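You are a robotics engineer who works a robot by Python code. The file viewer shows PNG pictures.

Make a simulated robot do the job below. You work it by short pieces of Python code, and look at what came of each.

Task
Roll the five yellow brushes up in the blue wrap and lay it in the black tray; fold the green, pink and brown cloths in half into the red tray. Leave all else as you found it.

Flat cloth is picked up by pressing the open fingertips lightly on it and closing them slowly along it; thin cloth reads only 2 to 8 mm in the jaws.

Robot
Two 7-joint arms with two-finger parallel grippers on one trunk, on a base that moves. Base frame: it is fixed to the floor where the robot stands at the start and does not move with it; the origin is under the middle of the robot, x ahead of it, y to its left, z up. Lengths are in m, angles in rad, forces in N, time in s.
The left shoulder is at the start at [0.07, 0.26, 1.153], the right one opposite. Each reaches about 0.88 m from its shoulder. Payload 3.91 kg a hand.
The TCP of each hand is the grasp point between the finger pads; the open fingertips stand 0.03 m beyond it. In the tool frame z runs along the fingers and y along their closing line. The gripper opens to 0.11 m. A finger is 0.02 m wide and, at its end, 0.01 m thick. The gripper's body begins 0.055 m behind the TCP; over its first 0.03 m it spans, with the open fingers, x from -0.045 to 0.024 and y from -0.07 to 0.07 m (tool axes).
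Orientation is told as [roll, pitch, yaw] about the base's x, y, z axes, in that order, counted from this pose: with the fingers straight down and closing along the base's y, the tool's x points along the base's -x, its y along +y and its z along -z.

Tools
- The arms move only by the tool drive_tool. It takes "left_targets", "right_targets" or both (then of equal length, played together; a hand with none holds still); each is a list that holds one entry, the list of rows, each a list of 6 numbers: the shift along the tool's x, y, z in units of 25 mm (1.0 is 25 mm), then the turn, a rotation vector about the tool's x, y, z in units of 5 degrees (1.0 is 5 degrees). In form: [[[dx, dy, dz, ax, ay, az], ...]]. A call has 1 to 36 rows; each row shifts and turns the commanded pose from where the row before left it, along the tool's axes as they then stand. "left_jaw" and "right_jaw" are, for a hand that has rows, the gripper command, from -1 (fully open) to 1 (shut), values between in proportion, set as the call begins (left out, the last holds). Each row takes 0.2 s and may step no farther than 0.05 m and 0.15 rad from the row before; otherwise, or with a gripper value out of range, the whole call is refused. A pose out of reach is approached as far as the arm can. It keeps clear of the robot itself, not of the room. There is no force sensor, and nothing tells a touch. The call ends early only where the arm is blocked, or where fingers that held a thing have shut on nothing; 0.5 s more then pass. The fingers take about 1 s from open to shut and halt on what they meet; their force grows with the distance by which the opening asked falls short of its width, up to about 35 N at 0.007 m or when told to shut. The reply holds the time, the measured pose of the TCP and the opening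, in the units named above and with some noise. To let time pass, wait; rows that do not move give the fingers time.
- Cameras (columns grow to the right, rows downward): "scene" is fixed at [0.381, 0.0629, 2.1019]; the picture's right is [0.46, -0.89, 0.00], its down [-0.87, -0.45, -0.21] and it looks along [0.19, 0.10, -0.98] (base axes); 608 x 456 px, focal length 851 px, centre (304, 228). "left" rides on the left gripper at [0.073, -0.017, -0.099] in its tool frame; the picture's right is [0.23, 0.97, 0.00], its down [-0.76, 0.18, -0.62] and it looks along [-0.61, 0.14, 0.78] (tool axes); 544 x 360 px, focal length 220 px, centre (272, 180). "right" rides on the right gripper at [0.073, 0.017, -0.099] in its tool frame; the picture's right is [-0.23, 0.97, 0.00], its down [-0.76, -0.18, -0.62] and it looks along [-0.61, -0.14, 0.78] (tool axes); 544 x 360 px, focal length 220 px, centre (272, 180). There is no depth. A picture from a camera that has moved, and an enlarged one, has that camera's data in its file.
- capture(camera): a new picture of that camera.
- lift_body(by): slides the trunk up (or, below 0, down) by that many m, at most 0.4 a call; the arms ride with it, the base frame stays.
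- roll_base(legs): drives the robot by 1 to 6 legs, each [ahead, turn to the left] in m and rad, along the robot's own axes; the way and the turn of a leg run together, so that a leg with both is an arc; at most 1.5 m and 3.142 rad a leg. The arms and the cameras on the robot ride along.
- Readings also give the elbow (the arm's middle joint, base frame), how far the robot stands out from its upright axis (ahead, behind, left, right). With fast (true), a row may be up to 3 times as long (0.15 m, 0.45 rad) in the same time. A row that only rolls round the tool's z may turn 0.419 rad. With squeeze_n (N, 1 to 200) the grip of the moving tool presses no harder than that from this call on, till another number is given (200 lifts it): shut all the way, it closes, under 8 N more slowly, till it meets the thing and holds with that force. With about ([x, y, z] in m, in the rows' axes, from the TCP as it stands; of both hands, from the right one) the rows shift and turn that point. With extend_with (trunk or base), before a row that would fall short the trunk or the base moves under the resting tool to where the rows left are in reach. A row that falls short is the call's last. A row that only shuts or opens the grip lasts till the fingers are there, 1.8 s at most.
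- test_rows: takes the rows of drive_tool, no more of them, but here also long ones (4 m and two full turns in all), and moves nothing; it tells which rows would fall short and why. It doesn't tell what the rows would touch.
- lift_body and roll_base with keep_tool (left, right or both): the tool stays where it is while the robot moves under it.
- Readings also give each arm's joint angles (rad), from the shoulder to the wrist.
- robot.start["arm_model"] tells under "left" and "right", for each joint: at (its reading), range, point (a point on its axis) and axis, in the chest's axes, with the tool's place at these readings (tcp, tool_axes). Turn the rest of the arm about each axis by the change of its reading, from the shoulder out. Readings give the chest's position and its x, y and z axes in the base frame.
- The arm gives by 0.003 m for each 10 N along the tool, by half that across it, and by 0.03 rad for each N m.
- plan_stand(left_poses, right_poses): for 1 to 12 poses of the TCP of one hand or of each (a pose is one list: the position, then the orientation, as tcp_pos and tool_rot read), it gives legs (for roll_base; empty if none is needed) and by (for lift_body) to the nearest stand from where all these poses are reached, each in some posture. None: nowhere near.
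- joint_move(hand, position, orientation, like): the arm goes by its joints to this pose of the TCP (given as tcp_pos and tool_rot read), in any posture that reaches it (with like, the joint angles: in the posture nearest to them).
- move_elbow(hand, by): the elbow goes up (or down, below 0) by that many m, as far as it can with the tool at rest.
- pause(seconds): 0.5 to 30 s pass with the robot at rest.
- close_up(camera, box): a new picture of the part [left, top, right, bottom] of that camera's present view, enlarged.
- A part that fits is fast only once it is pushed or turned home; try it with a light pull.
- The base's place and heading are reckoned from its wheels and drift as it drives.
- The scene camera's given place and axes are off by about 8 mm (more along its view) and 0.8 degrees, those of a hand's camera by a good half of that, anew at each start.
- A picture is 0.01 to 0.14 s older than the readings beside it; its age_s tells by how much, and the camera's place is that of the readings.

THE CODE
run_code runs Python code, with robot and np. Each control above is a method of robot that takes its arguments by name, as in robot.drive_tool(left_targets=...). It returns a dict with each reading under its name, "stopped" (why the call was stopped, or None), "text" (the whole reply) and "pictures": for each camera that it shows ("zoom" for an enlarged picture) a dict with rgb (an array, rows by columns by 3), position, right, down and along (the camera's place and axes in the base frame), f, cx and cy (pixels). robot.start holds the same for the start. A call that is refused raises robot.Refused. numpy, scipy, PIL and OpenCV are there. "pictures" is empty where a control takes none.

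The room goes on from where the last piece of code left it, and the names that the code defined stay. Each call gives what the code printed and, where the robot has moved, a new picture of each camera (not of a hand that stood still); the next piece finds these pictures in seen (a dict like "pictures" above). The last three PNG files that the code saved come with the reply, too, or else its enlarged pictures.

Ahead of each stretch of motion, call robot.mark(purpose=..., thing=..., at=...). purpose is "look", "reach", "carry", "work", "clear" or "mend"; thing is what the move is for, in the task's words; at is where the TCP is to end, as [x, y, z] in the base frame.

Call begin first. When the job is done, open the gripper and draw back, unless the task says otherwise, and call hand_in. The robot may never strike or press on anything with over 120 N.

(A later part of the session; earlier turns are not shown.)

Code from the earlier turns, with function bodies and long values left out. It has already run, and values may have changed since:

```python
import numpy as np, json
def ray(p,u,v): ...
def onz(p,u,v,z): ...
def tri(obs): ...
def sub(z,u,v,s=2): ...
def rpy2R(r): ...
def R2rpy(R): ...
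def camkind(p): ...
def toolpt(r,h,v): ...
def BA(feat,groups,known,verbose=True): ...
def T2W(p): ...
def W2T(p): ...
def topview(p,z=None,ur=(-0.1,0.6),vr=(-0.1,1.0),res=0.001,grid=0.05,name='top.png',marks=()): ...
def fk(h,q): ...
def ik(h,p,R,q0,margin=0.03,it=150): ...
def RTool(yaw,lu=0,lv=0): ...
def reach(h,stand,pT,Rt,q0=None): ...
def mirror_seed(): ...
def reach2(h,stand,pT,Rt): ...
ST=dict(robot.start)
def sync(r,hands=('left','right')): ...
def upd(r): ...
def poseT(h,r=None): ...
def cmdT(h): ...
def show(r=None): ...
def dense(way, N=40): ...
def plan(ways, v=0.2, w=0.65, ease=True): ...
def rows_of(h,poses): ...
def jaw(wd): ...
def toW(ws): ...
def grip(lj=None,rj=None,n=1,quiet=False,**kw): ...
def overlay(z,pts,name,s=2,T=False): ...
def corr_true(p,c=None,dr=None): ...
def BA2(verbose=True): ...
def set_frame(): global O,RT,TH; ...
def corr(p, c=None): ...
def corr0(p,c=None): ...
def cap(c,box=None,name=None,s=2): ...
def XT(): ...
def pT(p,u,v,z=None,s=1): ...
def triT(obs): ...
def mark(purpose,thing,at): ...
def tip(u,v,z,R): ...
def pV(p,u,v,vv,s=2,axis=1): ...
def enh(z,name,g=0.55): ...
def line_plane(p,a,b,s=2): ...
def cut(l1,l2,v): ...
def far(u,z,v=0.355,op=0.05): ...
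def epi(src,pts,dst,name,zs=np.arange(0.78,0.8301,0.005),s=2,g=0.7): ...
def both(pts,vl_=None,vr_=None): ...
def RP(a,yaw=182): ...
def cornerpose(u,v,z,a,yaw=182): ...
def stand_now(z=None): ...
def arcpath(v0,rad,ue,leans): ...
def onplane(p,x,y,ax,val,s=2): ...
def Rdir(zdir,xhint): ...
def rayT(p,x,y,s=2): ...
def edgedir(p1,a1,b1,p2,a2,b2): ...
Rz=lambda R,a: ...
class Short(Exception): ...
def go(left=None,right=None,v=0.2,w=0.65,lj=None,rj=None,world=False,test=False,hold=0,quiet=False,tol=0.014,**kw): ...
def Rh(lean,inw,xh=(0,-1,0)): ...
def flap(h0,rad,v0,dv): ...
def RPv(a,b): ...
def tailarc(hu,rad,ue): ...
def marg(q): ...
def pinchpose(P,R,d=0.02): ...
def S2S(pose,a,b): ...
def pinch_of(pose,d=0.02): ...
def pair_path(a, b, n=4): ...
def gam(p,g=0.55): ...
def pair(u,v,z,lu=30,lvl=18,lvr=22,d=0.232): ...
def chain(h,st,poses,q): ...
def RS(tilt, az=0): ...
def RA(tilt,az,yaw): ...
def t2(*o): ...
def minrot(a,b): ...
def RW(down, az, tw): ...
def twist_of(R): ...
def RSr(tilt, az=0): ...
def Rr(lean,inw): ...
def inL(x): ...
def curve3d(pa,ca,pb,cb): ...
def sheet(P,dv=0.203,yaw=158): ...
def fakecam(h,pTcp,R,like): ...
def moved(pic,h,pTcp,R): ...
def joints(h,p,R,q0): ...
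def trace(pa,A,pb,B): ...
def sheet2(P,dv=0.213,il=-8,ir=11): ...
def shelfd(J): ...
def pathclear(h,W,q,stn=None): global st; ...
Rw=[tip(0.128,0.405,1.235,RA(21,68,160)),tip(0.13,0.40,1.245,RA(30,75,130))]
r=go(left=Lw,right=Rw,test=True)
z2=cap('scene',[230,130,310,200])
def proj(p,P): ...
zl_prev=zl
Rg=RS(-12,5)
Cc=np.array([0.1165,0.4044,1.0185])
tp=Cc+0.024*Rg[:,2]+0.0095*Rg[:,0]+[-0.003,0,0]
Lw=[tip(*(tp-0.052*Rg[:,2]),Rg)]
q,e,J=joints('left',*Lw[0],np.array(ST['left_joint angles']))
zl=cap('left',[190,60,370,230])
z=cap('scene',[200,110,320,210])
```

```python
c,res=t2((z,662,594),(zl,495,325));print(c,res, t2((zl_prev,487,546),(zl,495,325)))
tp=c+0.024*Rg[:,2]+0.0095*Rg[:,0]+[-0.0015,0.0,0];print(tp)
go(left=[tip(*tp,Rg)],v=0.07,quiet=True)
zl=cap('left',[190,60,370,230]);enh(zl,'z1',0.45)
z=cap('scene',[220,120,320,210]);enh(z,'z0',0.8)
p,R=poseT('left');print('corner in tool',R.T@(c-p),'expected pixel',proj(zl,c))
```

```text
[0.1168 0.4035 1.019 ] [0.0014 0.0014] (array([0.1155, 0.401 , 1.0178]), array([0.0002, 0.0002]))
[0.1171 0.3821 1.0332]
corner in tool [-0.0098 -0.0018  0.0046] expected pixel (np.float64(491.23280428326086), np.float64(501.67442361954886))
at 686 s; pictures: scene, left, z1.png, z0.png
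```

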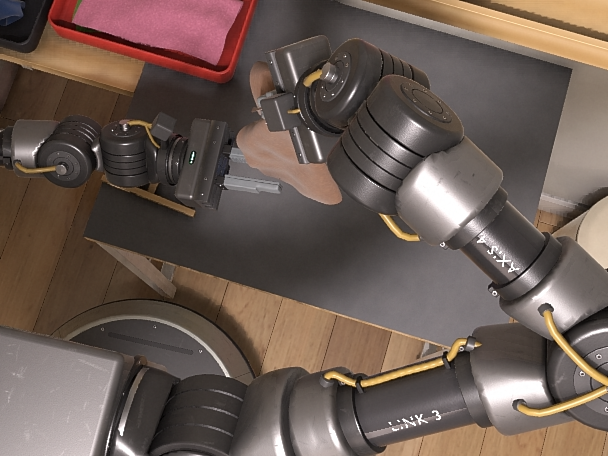

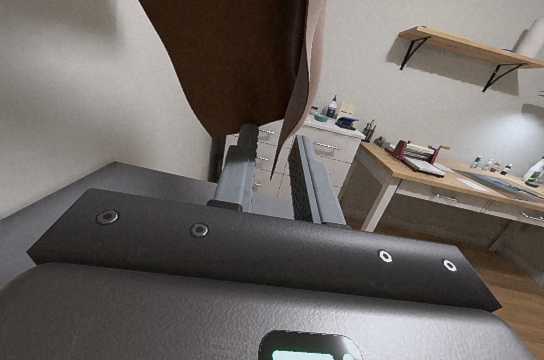

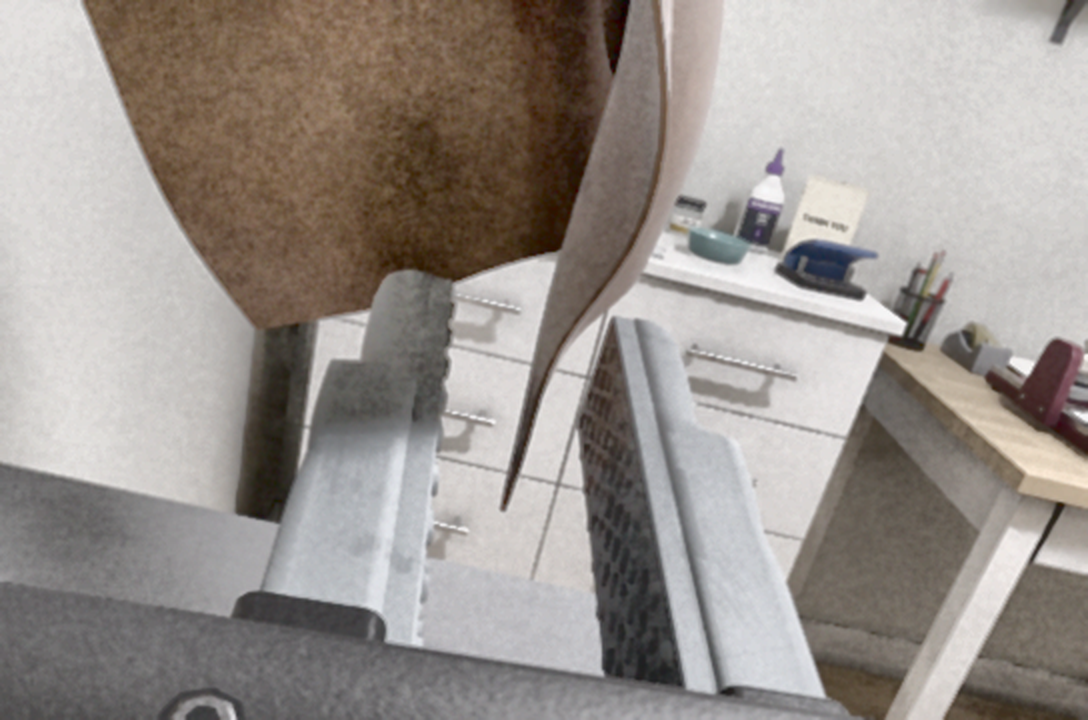

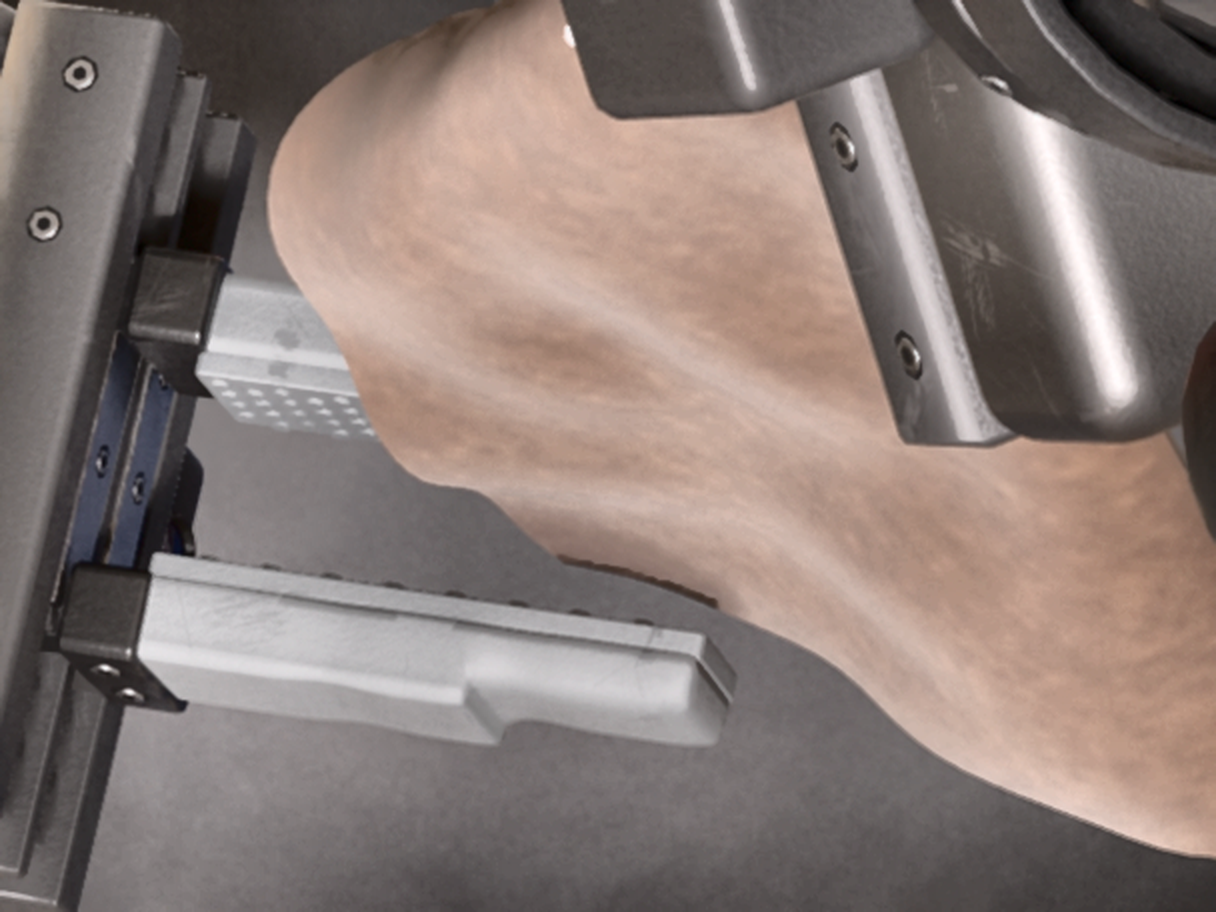

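```python
grip(lj=0,n=5,squeeze_n=15)
L1=[tip(0.125,0.46,1.065,RS(3,5)),tip(0.135,0.525,1.11,RS(24,5)),tip(0.145,0.555,1.15,RS(45,5))]
R1=[tip(0.133,0.395,1.22,RA(33,77,133)),tip(0.137,0.388,1.18,RA(37,80,137)),tip(0.14,0.385,1.135,RA(40,82,140))]
L2=[tip(0.152,0.56,1.15,Rh(7,-35)),tip(0.157,0.56,1.15,Rh(9,-22)),tip(0.16,0.56,1.15,Rh(10,-12))]
R2=[tip(0.135,0.36,1.12,RA(52,85,185)),tip(0.13,0.35,1.09,RA(70,88,230)),tip(0.125,0.35,1.06,RSr(0,0))]
for h,W in(('left',L1+L2),('right',R1+R2)):
    q=np.array(ST[h+'_joint angles'])
    for p,R in W:
        q,e,J=joints(h,p,R,q);cam=p+R@[0.073,0,-0.099];print(h,np.round(q,2),'e %.4f m %.2f'%(e,marg(q)),'shelf %.3f'%shelfd(J),'cam',np.round(cam,3))
r=go(left=L1+L2,right=R1+R2,test=True)
if 'every row' in r['text'] and 0.001<ST['left_gripper_width']<0.004:
    mark('work','brown cloth',L1[-1][0])
    go(left=L1,right=R1,v=0.14,w=0.65)
    s=cap('scene');z=cap('scene',[130,50,330,230]);enh(z,'z0',0.7)
    l=cap('left');enh(l,'l0',0.5)
```

```text
t 688.0 stopped None chest z 1.2652
  left T [0.1147 0.4105 1.0272] rpy [178.8  78.  -86. ] w 0.0018 err mm [ 0.1 -0.8  0.2] 0.3 deg q [ 0.78  0.1  -1.48  1.61  0.07  0.2  -2.33]
  right T [0.1269 0.3852 1.2725] rpy [-25.3 -16.6 133.7] w 0.0022 err mm [ 0.8 -0.3  1.5] 0.1 deg q [ 2.46  1.01 -1.83  2.22 -1.08  0.63  0.87]
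left [ 1.    0.33 -1.45  1.92 -0.15 -0.06 -2.1 ] e 0.0000 m 0.59 shelf 0.272 cam [0.114 0.585 1.145]
left [ 1.38  0.44 -1.43  2.08 -0.55 -0.13 -1.65] e 0.0001 m 0.43 shelf 0.148 cam [0.127 0.613 1.229]
left [ 1.73  0.35 -1.44  2.01 -0.89  0.08 -1.35] e 0.0001 m 0.50 shelf 0.114 cam [0.142 0.594 1.293]
left [ 1.85  0.27 -1.49  1.96 -1.    0.13 -1.42] e 0.0000 m 0.46 shelf 0.112 cam [0.134 0.574 1.296]
left [ 1.98  0.12 -1.55  1.86 -1.15  0.19 -1.38] e 0.0002 m 0.32 shelf 0.112 cam [0.134 0.541 1.295]
left [ 2.06 -0.01 -1.6   1.76 -1.25  0.27 -1.38] e 0.0001 m 0.21 shelf 0.113 cam [0.135 0.515 1.289]
right [ 2.4   1.08 -1.85  2.25 -1.03  0.58  0.78] e 0.0000 m 0.26 shelf 0.132 cam [0.168 0.28  1.306]
right [ 2.3   1.17 -1.9   2.27 -0.95  0.51  0.63] e 0.0001 m 0.25 shelf 0.125 cam [0.178 0.27  1.259]
right [ 2.18  1.22 -1.95  2.27 -0.86  0.44  0.48] e 0.0001 m 0.25 shelf 0.125 cam [0.186 0.265 1.209]
right [ 2.08  1.39 -2.    2.2  -0.72  0.55 -0.49] e 0.0000 m 0.32 shelf 0.137 cam [0.198 0.26  1.209]
right [ 1.87  1.47 -2.14  2.07 -0.35  0.75 -1.41] e 0.0002 m 0.43 shelf 0.190 cam [0.171 0.247 1.188]
right [ 1.54  1.35 -2.28  1.9   0.35  0.99 -1.99] e 0.0001 m 0.28 shelf 0.277 cam [0.125 0.221 1.133]
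28 rows: every row is in reach
t 690.5 stopped None chest z 1.2654
  left T [0.1438 0.576  1.1717] rpy [ 0.1 45.  95.2] w 0.0018 err mm [ 0.6 -0.1  0.5] 0.2 deg q [ 1.74  0.35 -1.44  2.01 -0.89  0.08 -1.34]
  right T [0.1382 0.3659 1.1591] rpy [-35.4 -20.  146.1] w 0.0022 err mm [ 0.9 -0.   1.1] 0.4 deg q [ 2.18  1.22 -1.96  2.26 -0.86  0.44  0.48]
at 692 s; pictures: scene, right, left, z0.png, l0.png
```

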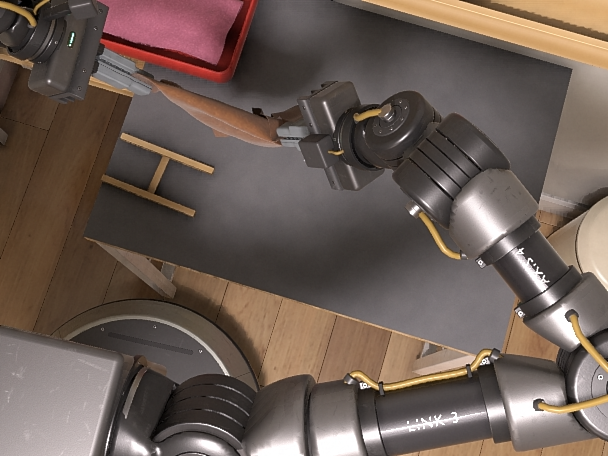

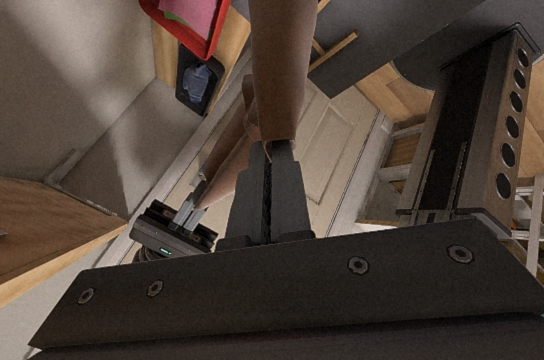

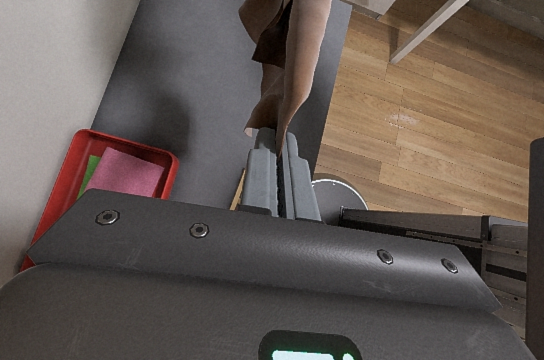

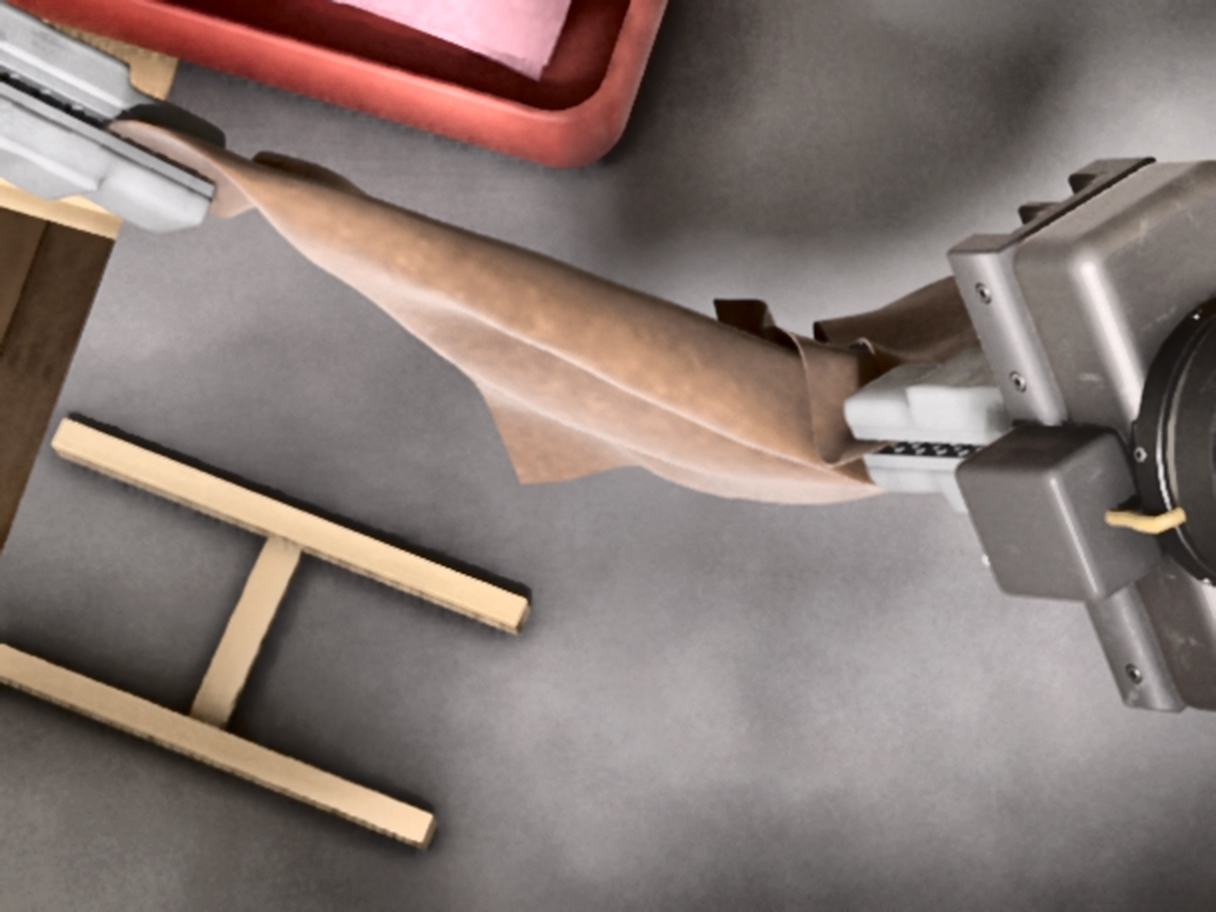

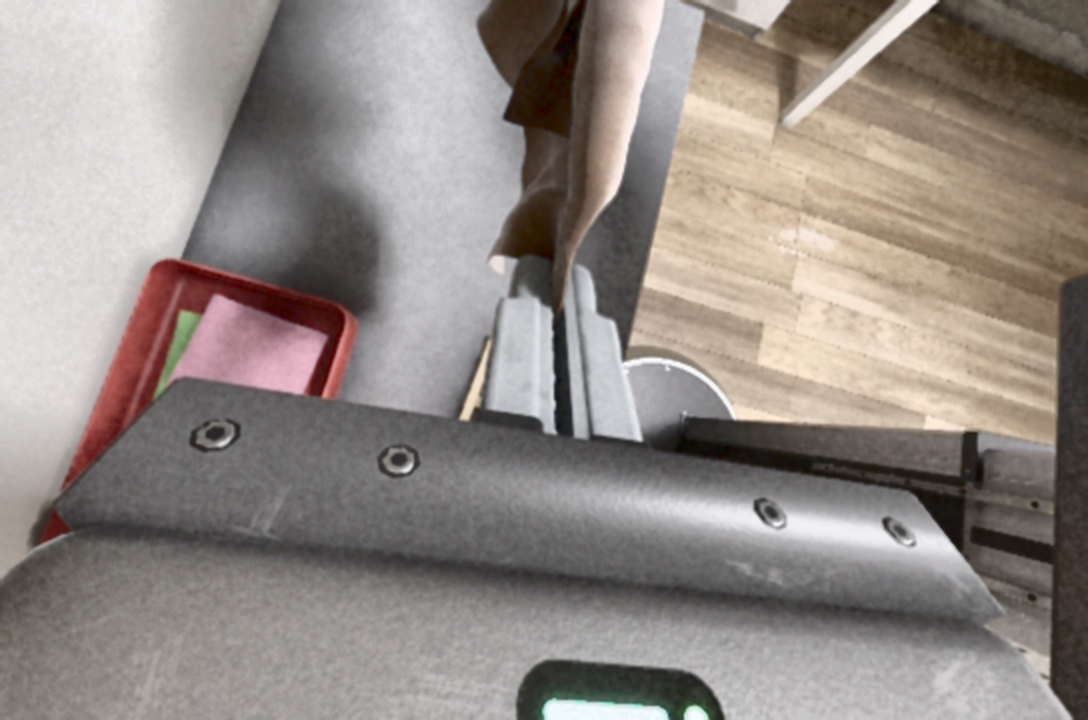

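```python
mark('clear','brown cloth',R2[-1][0])
grip(rj=0.032,n=3,quiet=True)
go(left=L2,right=R2,v=0.12,w=0.7)
robot.pause(seconds=2.0)
s=cap('scene');z=cap('scene',[80,30,300,210]);enh(z,'z0',0.7)
l=cap('left');zl=cap('left',[200,10,400,190]);enh(zl,'z1',0.5)
r_=cap('right');zr=cap('right',[180,0,380,210]);enh(zr,'z2',0.5)
```

```text
t 697.3 stopped None chest z 1.2651
  left T [0.1549 0.5661 1.1791] rpy [-10.3  12.1  87.9] w 0.0018 err mm [-0.  -0.2  0.2] 0.3 deg q [ 2.09 -0.01 -1.64  1.76 -1.2   0.28 -1.36]
  right T [0.1255 0.3195 1.0614] rpy [153.6  89.8  63.4] w 0.0322 err mm [ 0.5 -0.5  1.4] 0.3 deg q [ 1.44  1.37 -2.14  1.9   0.3   1.   -2.01]
at 700 s; pictures: scene, right, left, z0.png, z1.png, z2.png
```

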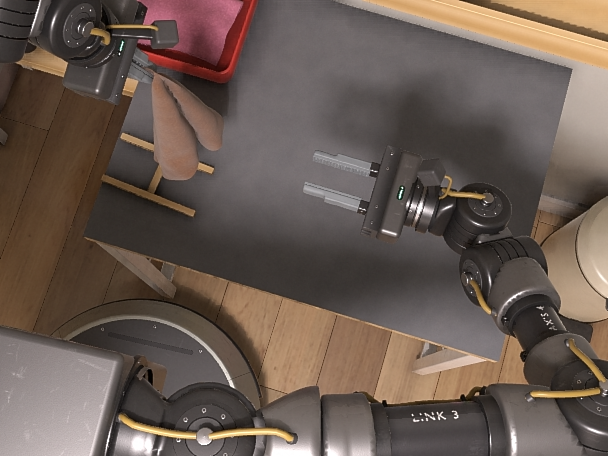

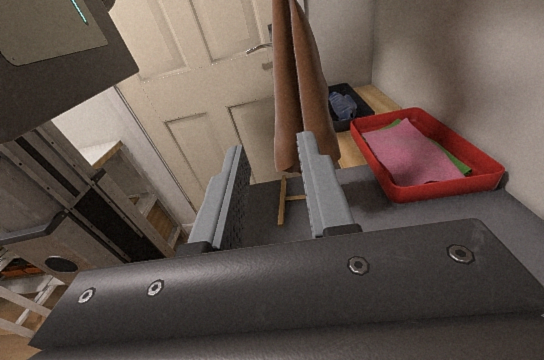

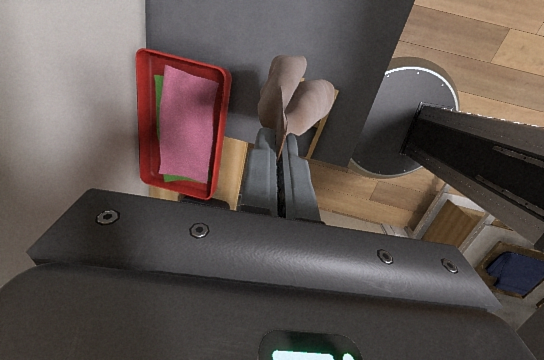

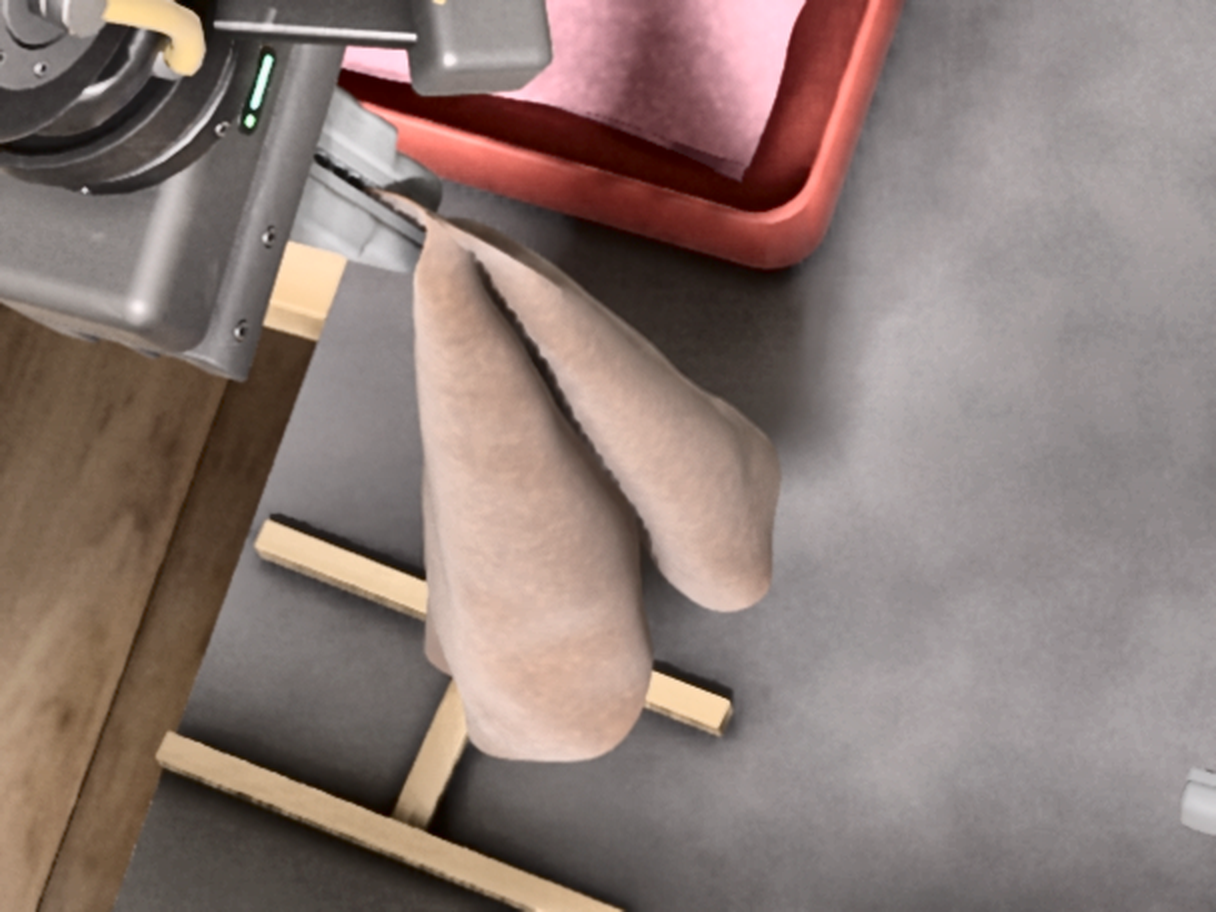

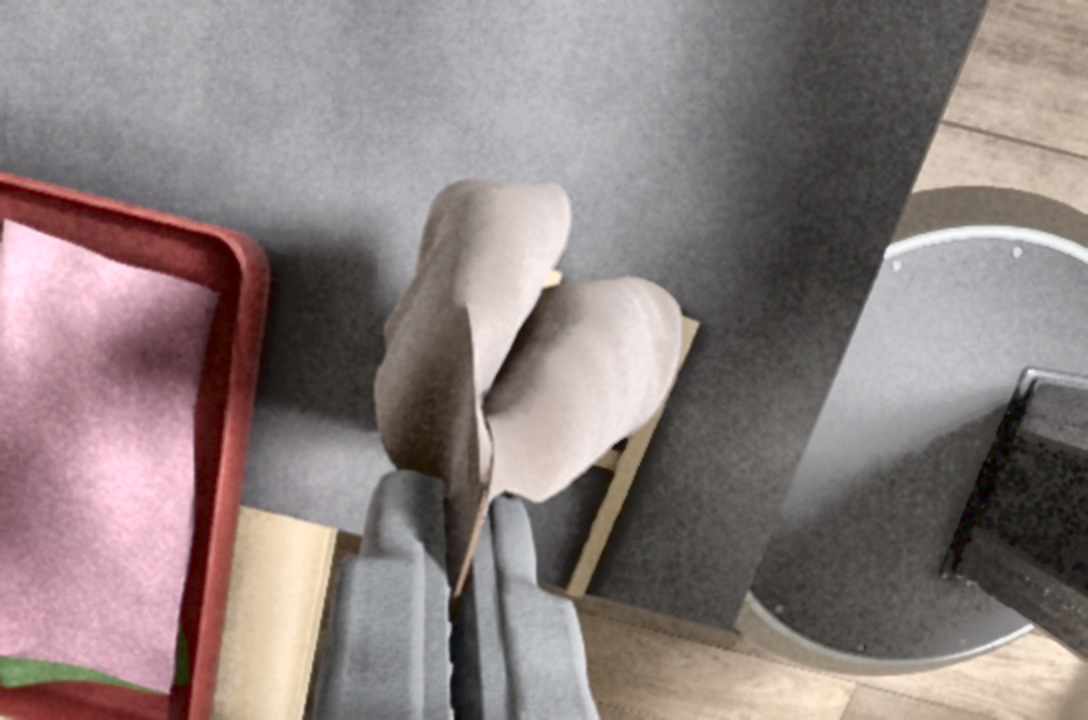

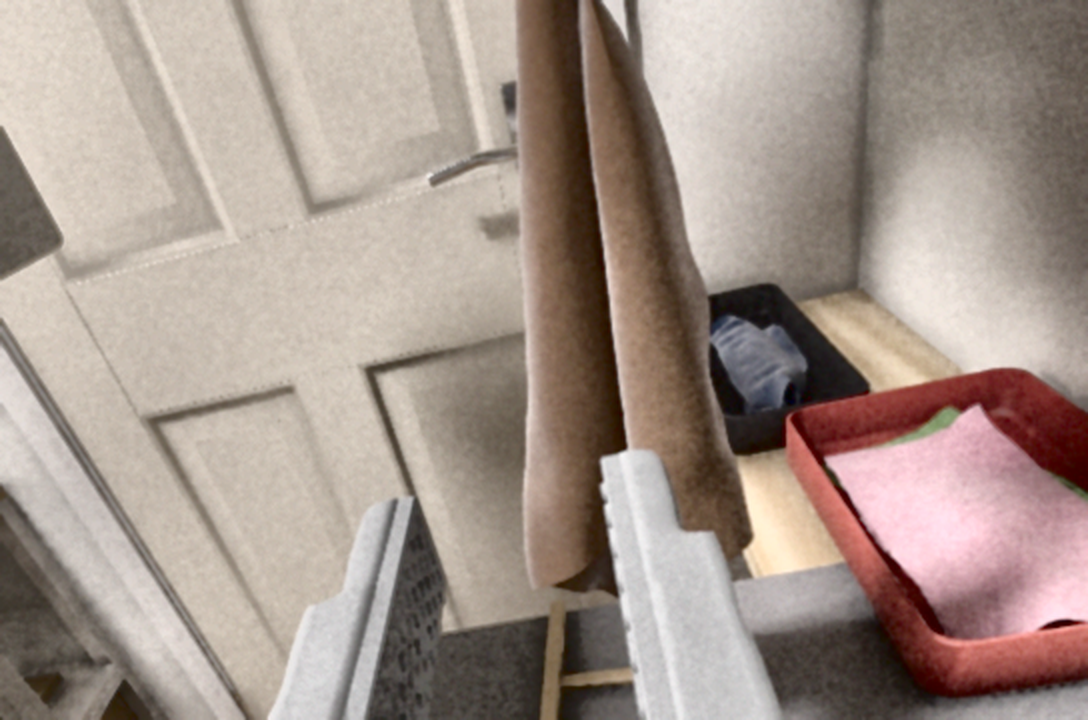

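```python
ql=np.array(ST['left_joint angles']);qr=np.array(ST['right_joint angles'])
q=ql
for y in range(90,330,20):
    p,R=tip(0.135,0.56,1.145,RA(15,-50,y));q,e,J=joints('left',p,R,q);print(y,np.round(q,2),'e %.4f'%e,'cam',np.round(p+R@[0.073,0,-0.099],3))
for az in (0,20,40,60,75):
    p,R=tip(0.12,0.53,0.94,RSr(5,az));q,e,J=joints('right',p,R,qr);print('right az',az,np.round(q,2),'e %.4f m %.2f'%(e,marg(q)),np.round(J[3],2),np.round(J[4],2))
print([x for x in ST['text'].split('\n') if 'allow' in x])
```

```text
90 [ 2.09 -0.01 -1.61  1.85 -1.21  0.27 -1.26] e 0.0000 cam [0.112 0.514 1.284]
110 [ 2.07 -0.01 -1.58  1.84 -1.25  0.26 -0.92] e 0.0001 cam [0.137 0.519 1.287]
130 [ 2.05 -0.02 -1.55  1.84 -1.29  0.24 -0.58] e 0.0001 cam [0.159 0.532 1.288]
150 [ 2.03 -0.02 -1.53  1.83 -1.32  0.23 -0.24] e 0.0001 cam [0.175 0.551 1.287]
170 [ 2.01 -0.02 -1.5   1.83 -1.35  0.22  0.11] e 0.0001 cam [0.184 0.574 1.284]
190 [ 1.99 -0.02 -1.47  1.83 -1.38  0.21  0.45] e 0.0001 cam [0.185 0.599 1.279]
210 [ 1.97 -0.02 -1.45  1.82 -1.41  0.2   0.79] e 0.0001 cam [0.176 0.622 1.273]
230 [ 1.95 -0.03 -1.43  1.82 -1.44  0.19  1.14] e 0.0001 cam [0.161 0.641 1.266]
250 [ 1.95 -0.03 -1.43  1.82 -1.44  0.19  1.49] e 0.0001 cam [0.139 0.653 1.26 ]
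270 [ 1.95 -0.03 -1.43  1.82 -1.44  0.19  1.84] e 0.0001 cam [0.115 0.657 1.255]
290 [ 1.95 -0.03 -1.43  1.82 -1.44  0.19  2.19] e 0.0001 cam [0.09  0.652 1.252]
310 [ 1.95 -0.03 -1.43  1.82 -1.44  0.19  2.53] e 0.0001 cam [0.068 0.64  1.251]
right az 0 [ 1.19  0.89 -2.18  1.89  0.43  0.5  -2.19] e 0.0000 m 0.38 [0.04 0.09 1.15] [0.09 0.25 0.99]
right az 20 [ 1.04  0.93 -2.19  2.09  0.65  0.11 -2.33] e 0.0003 m 0.38 [0.01 0.08 1.13] [0.01 0.25 0.97]
right az 40 [ 0.81  0.83 -2.15  2.23  1.03 -0.21 -2.63] e 0.0000 m 0.29 [-0.01  0.1   1.07] [-0.06  0.3   0.95]
right az 60 [ 0.58  0.63 -2.04  2.25  1.44 -0.33 -2.97] e 0.0125 m 0.03 [-0.04  0.16  0.99] [-0.12  0.37  0.93]
right az 75 [ 0.35  0.54 -1.76  2.13  1.44 -0.26 -2.97] e 0.0501 m 0.03 [-0.09  0.19  0.94] [-0.14  0.41  0.91]
["left joints allow a turn about the tool's z of: [1.745, -4.363]", "right joints allow a turn about the tool's z of: [5.061, -1.047]"]
at 700 s; pictures: none, as the robot has not moved
```

```python
Lw=[tip(0.15,0.56,1.148,RA(15,-52,135)),tip(0.14,0.56,1.146,RA(15,-52,195)),tip(0.14,0.56,1.146,RA(15,-52,255))]
Rw=[tip(0.12,0.362,1.03,RSr(0,3)),tip(0.112,0.38,0.99,RSr(0,7)),tip(0.105,0.40,0.955,RSr(0,10))]
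r=go(left=Lw,right=Rw,test=True)
if 'every row' in r['text']:
    mark('reach','brown cloth corner',Rw[-1][0])
    go(left=Lw,right=Rw,v=0.12,w=0.7)
    robot.pause(seconds=2.0)
    s=cap('scene');z=cap('scene',[80,30,300,210]);enh(z,'z0',0.7)
    l=cap('left');zl=cap('left',[180,10,400,200]);enh(zl,'z1',0.5)
    r_=cap('right');zr=cap('right',[170,0,390,210]);enh(zr,'z2',0.5)
```

```text
24 rows: every row is in reach
t 704.6 stopped None chest z 1.2651
  left T [0.1355 0.5658 1.1763] rpy [  12.2   -9.2 -105.9] w 0.0018 err mm [ 0.2 -0.3  1.3] 0.3 deg q [ 2.08 -0.01 -1.6   1.83 -1.22  0.27  1.6 ]
  right T [0.1007 0.3695 0.9568] rpy [161.1  89.9  61.3] w 0.0322 err mm [ 1.  -0.9  1.8] 0.2 deg q [ 1.05  1.22 -2.12  1.9   0.54  0.72 -2.19]
at 707 s; pictures: scene, right, left, z0.png, z1.png, z2.png
```

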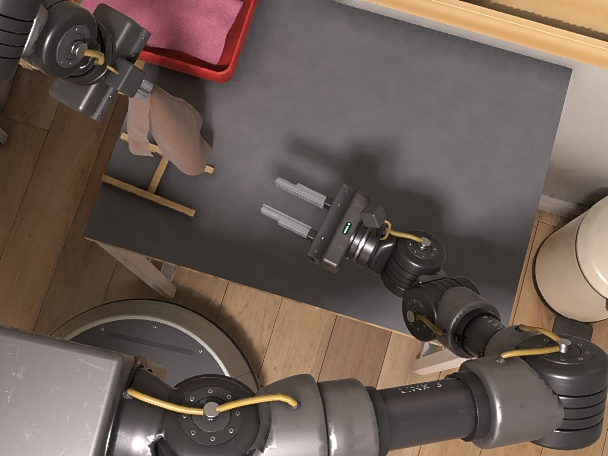

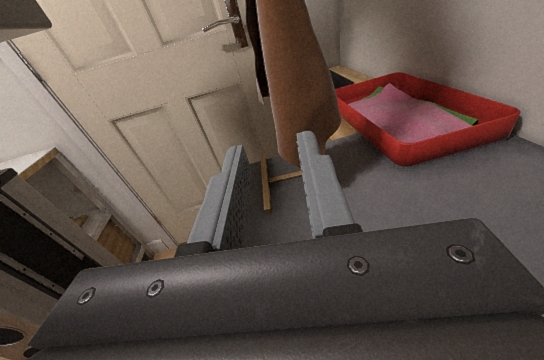

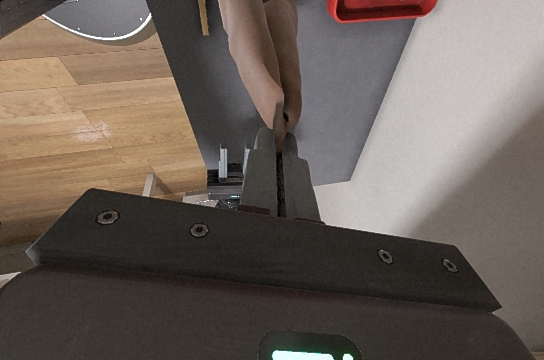

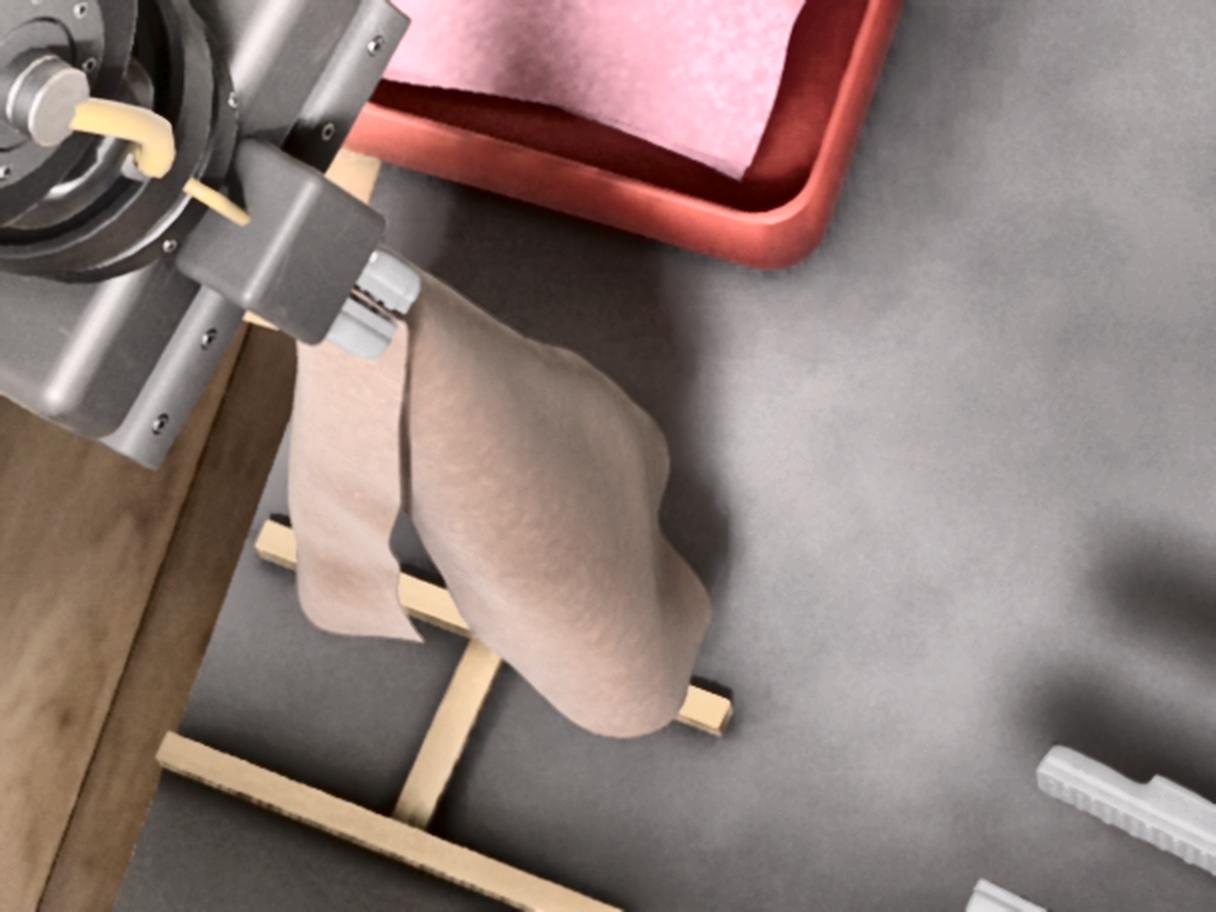

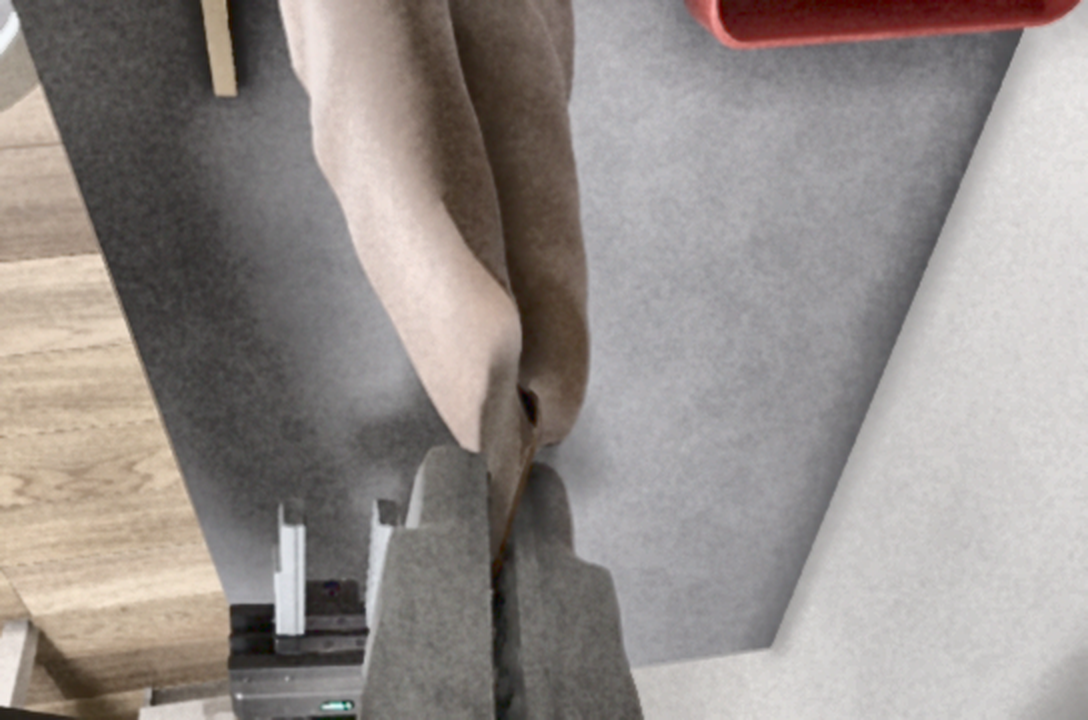

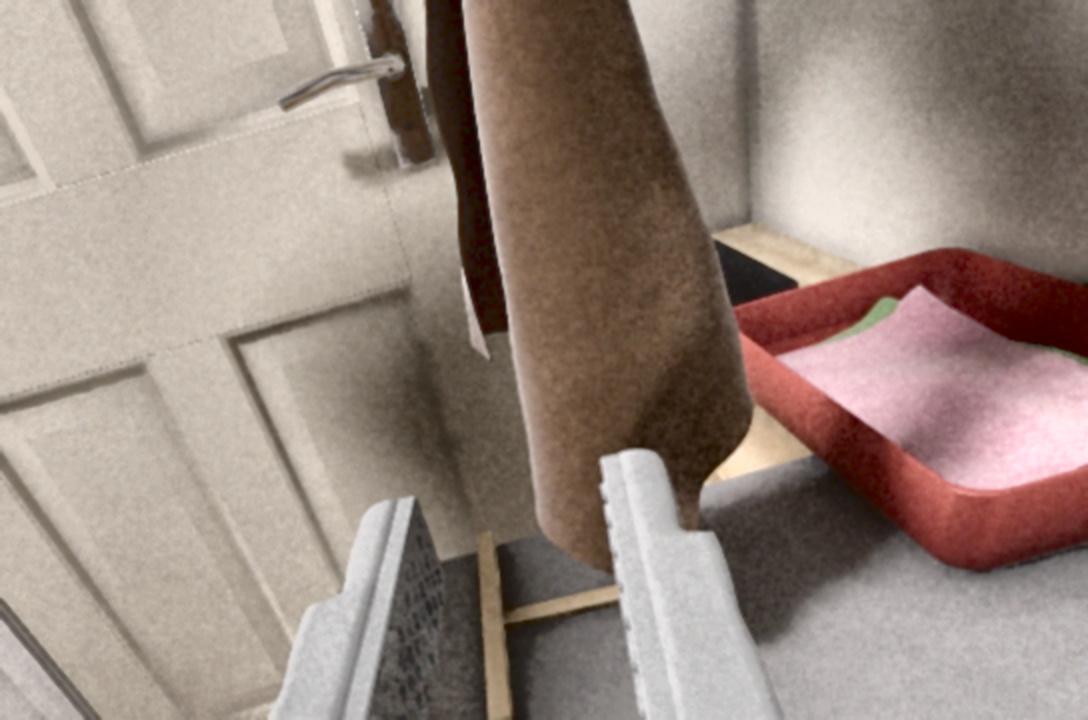

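```python
print('corner',t2((z,424,641),(zr,489,359)))
print('edge');trace(z,[(400,600),(398,565),(392,540),(400,500)],zr,[(489,359),(480,330),(470,290),(461,260),(455,180),(435,110),(425,60),(427,0)]);
print('low edge');trace(z,[(380,637),(330,632),(303,605)],zr,[(489,359),(475,345),(468,320),(462,270)]);
print('lobe bottom');trace(z,[(500,660),(560,715),(620,737),(675,715),(710,610),(660,525),(668,460)],zr,[(535,480),(540,525),(570,550),(605,572),(690,530),(702,490),(750,430),(745,370)]);
p,R=poseT('left');print('held corner',p+R@[-0.01,0,0.005])
z2=cap('scene',[110,70,230,190]);enh(z2,'z0',0.6)
zr2=cap('right',[235,0,355,190]);enh(zr2,'z2',0.4)
```

```text
corner (array([0.1186, 0.5756, 0.9286]), array([0.0018, 0.0018]))
edge
(400, 600) res 0.0002 [458. 220.] [0.1181 0.573  0.9791]
(398, 565) res 0.0000 [438. 120.] [0.1197 0.5687 1.0093]
(392, 540) res 0.0001 [425.  47.] [0.1211 0.5674 1.0282]
(400, 500) res 0.0020 [427.   0.] [0.1269 0.566  1.0393]
low edge
(380, 637) res 0.0001 [466. 306.] [0.1137 0.583  0.948 ]
(330, 632) res 0.0000 [469. 324.] [0.1136 0.5999 0.9364]
(303, 605) res 0.0001 [464. 284.] [0.1157 0.6058 0.9502]
lobe bottom
(500, 660) res 0.0005 [611. 569.] [0.1495 0.5813 0.8088]
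(560, 715) res 0.0001 [536. 490.] [0.1206 0.5415 0.885 ]
(620, 737) res 0.0000 [538. 506.] [0.1184 0.5219 0.8891]
(675, 715) res 0.0001 [602. 570.] [0.1364 0.5145 0.8578]
(710, 610) res 0.0003 [684. 533.] [0.1691 0.5131 0.8651]
(660, 525) res 0.0003 [709. 481.] [0.1878 0.5345 0.871 ]
(668, 460) res 0.0002 [747. 434.] [0.2038 0.5352 0.8862]
held corner [0.1336 0.5553 1.1731]
at 707 s; pictures: z0.png, z2.png
```

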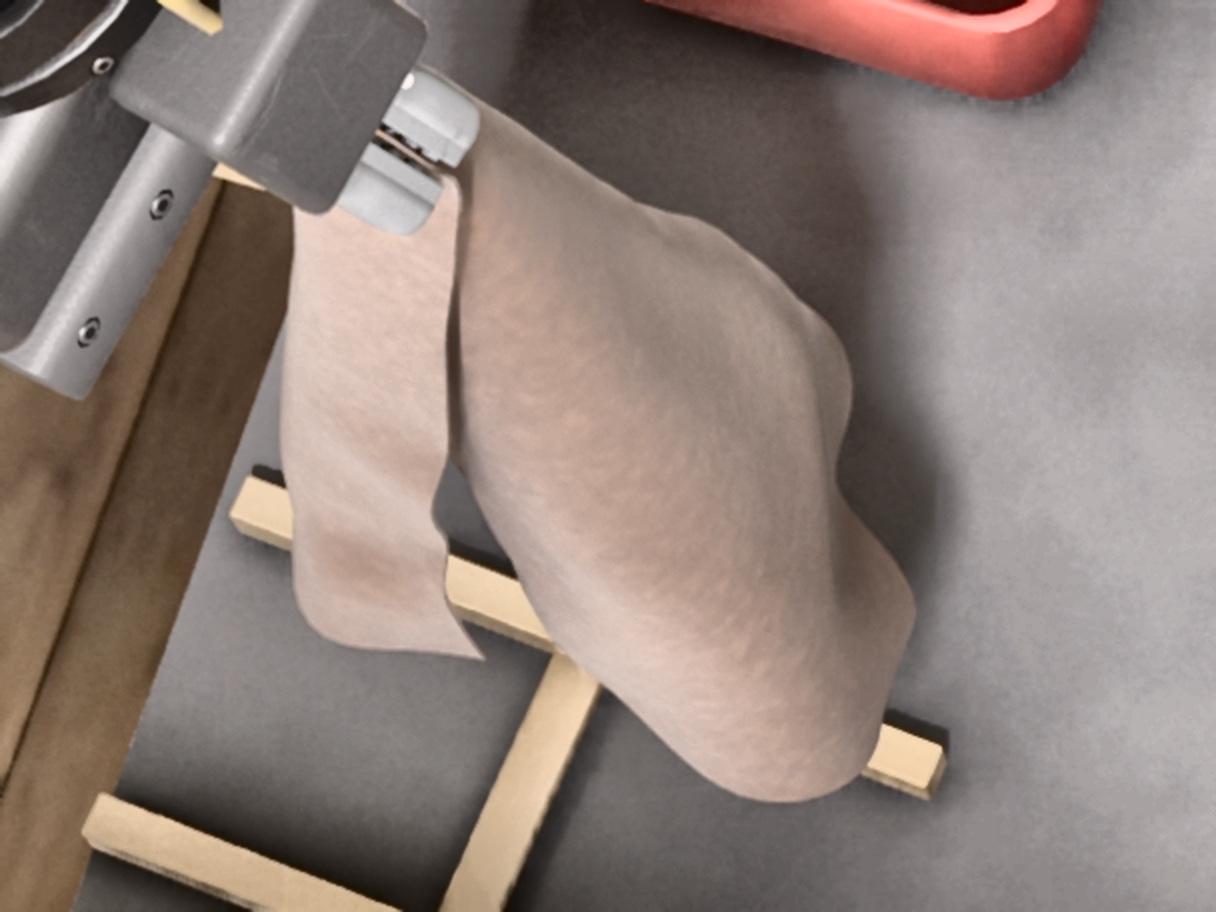

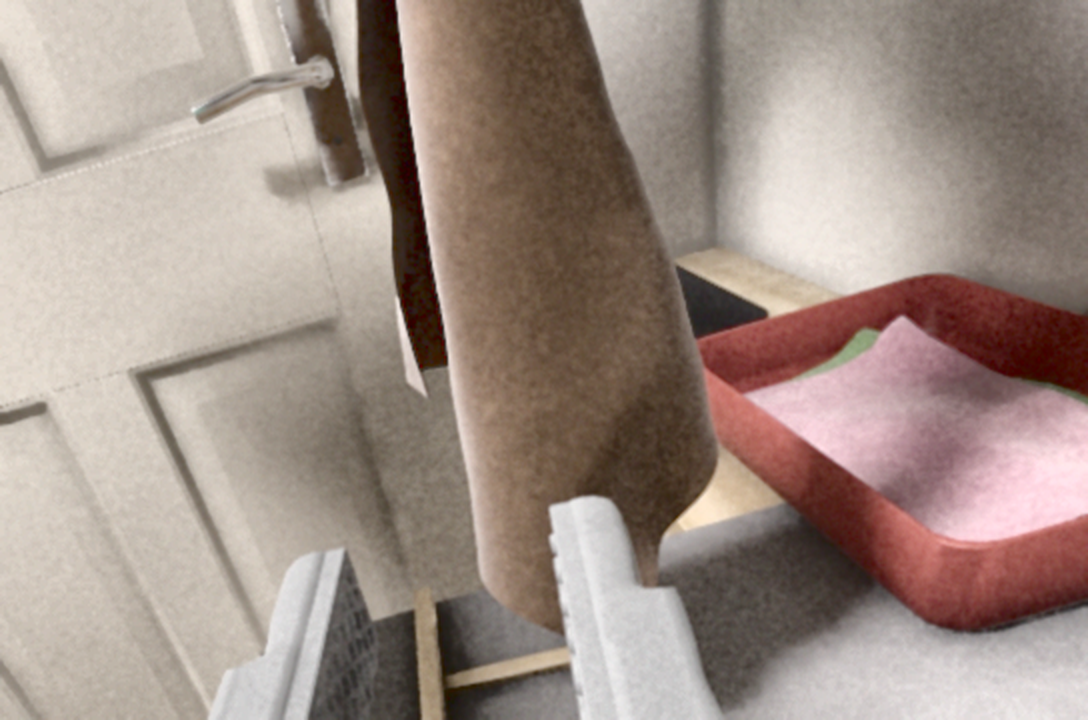

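```python
Lw=[tip(0.14,0.565,1.155,RA(48,-82,268))]
q,e,J=joints('left',*Lw[0],np.array(ST['left_joint angles']));print(np.round(q,2),e,J[3:5])
r=go(left=Lw,test=True)
if 'every row' in r['text']:
    mark('work','brown cloth',Lw[-1][0])
    go(left=Lw,v=0.12,w=0.5)
    robot.pause(seconds=1.5)
    s=cap('scene');z=cap('scene',[90,50,270,200]);enh(z,'z0',0.7)
    l=cap('left');enh(l,'z1',0.5)
    r_=cap('right');zr=cap('right',[170,0,390,210]);enh(zr,'z2',0.5)
```

```text
[ 1.73  0.41 -1.44  2.09 -0.85  0.02  1.68] 0.000164003892118668 [[0.0908 1.0158 1.3252]
 [0.1076 0.7841 1.3538]]
7 rows: every row is in reach
t 708.8 stopped None chest z 1.265
  left T [0.137  0.5873 1.1766] rpy [ 10.9 -47.  -96.5] w 0.0018 err mm [0.1 0.2 1.5] 0.3 deg q [ 1.74  0.41 -1.44  2.09 -0.84  0.02  1.69]
  right T [0.1012 0.3696 0.9568] rpy [158.   89.9  58.2] w 0.0322 err mm [ 1.4 -0.8  1.8] 0.2 deg q [ 1.05  1.22 -2.12  1.9   0.54  0.72 -2.19]
at 713 s; pictures: scene, left, z0.png, z1.png, z2.png
```

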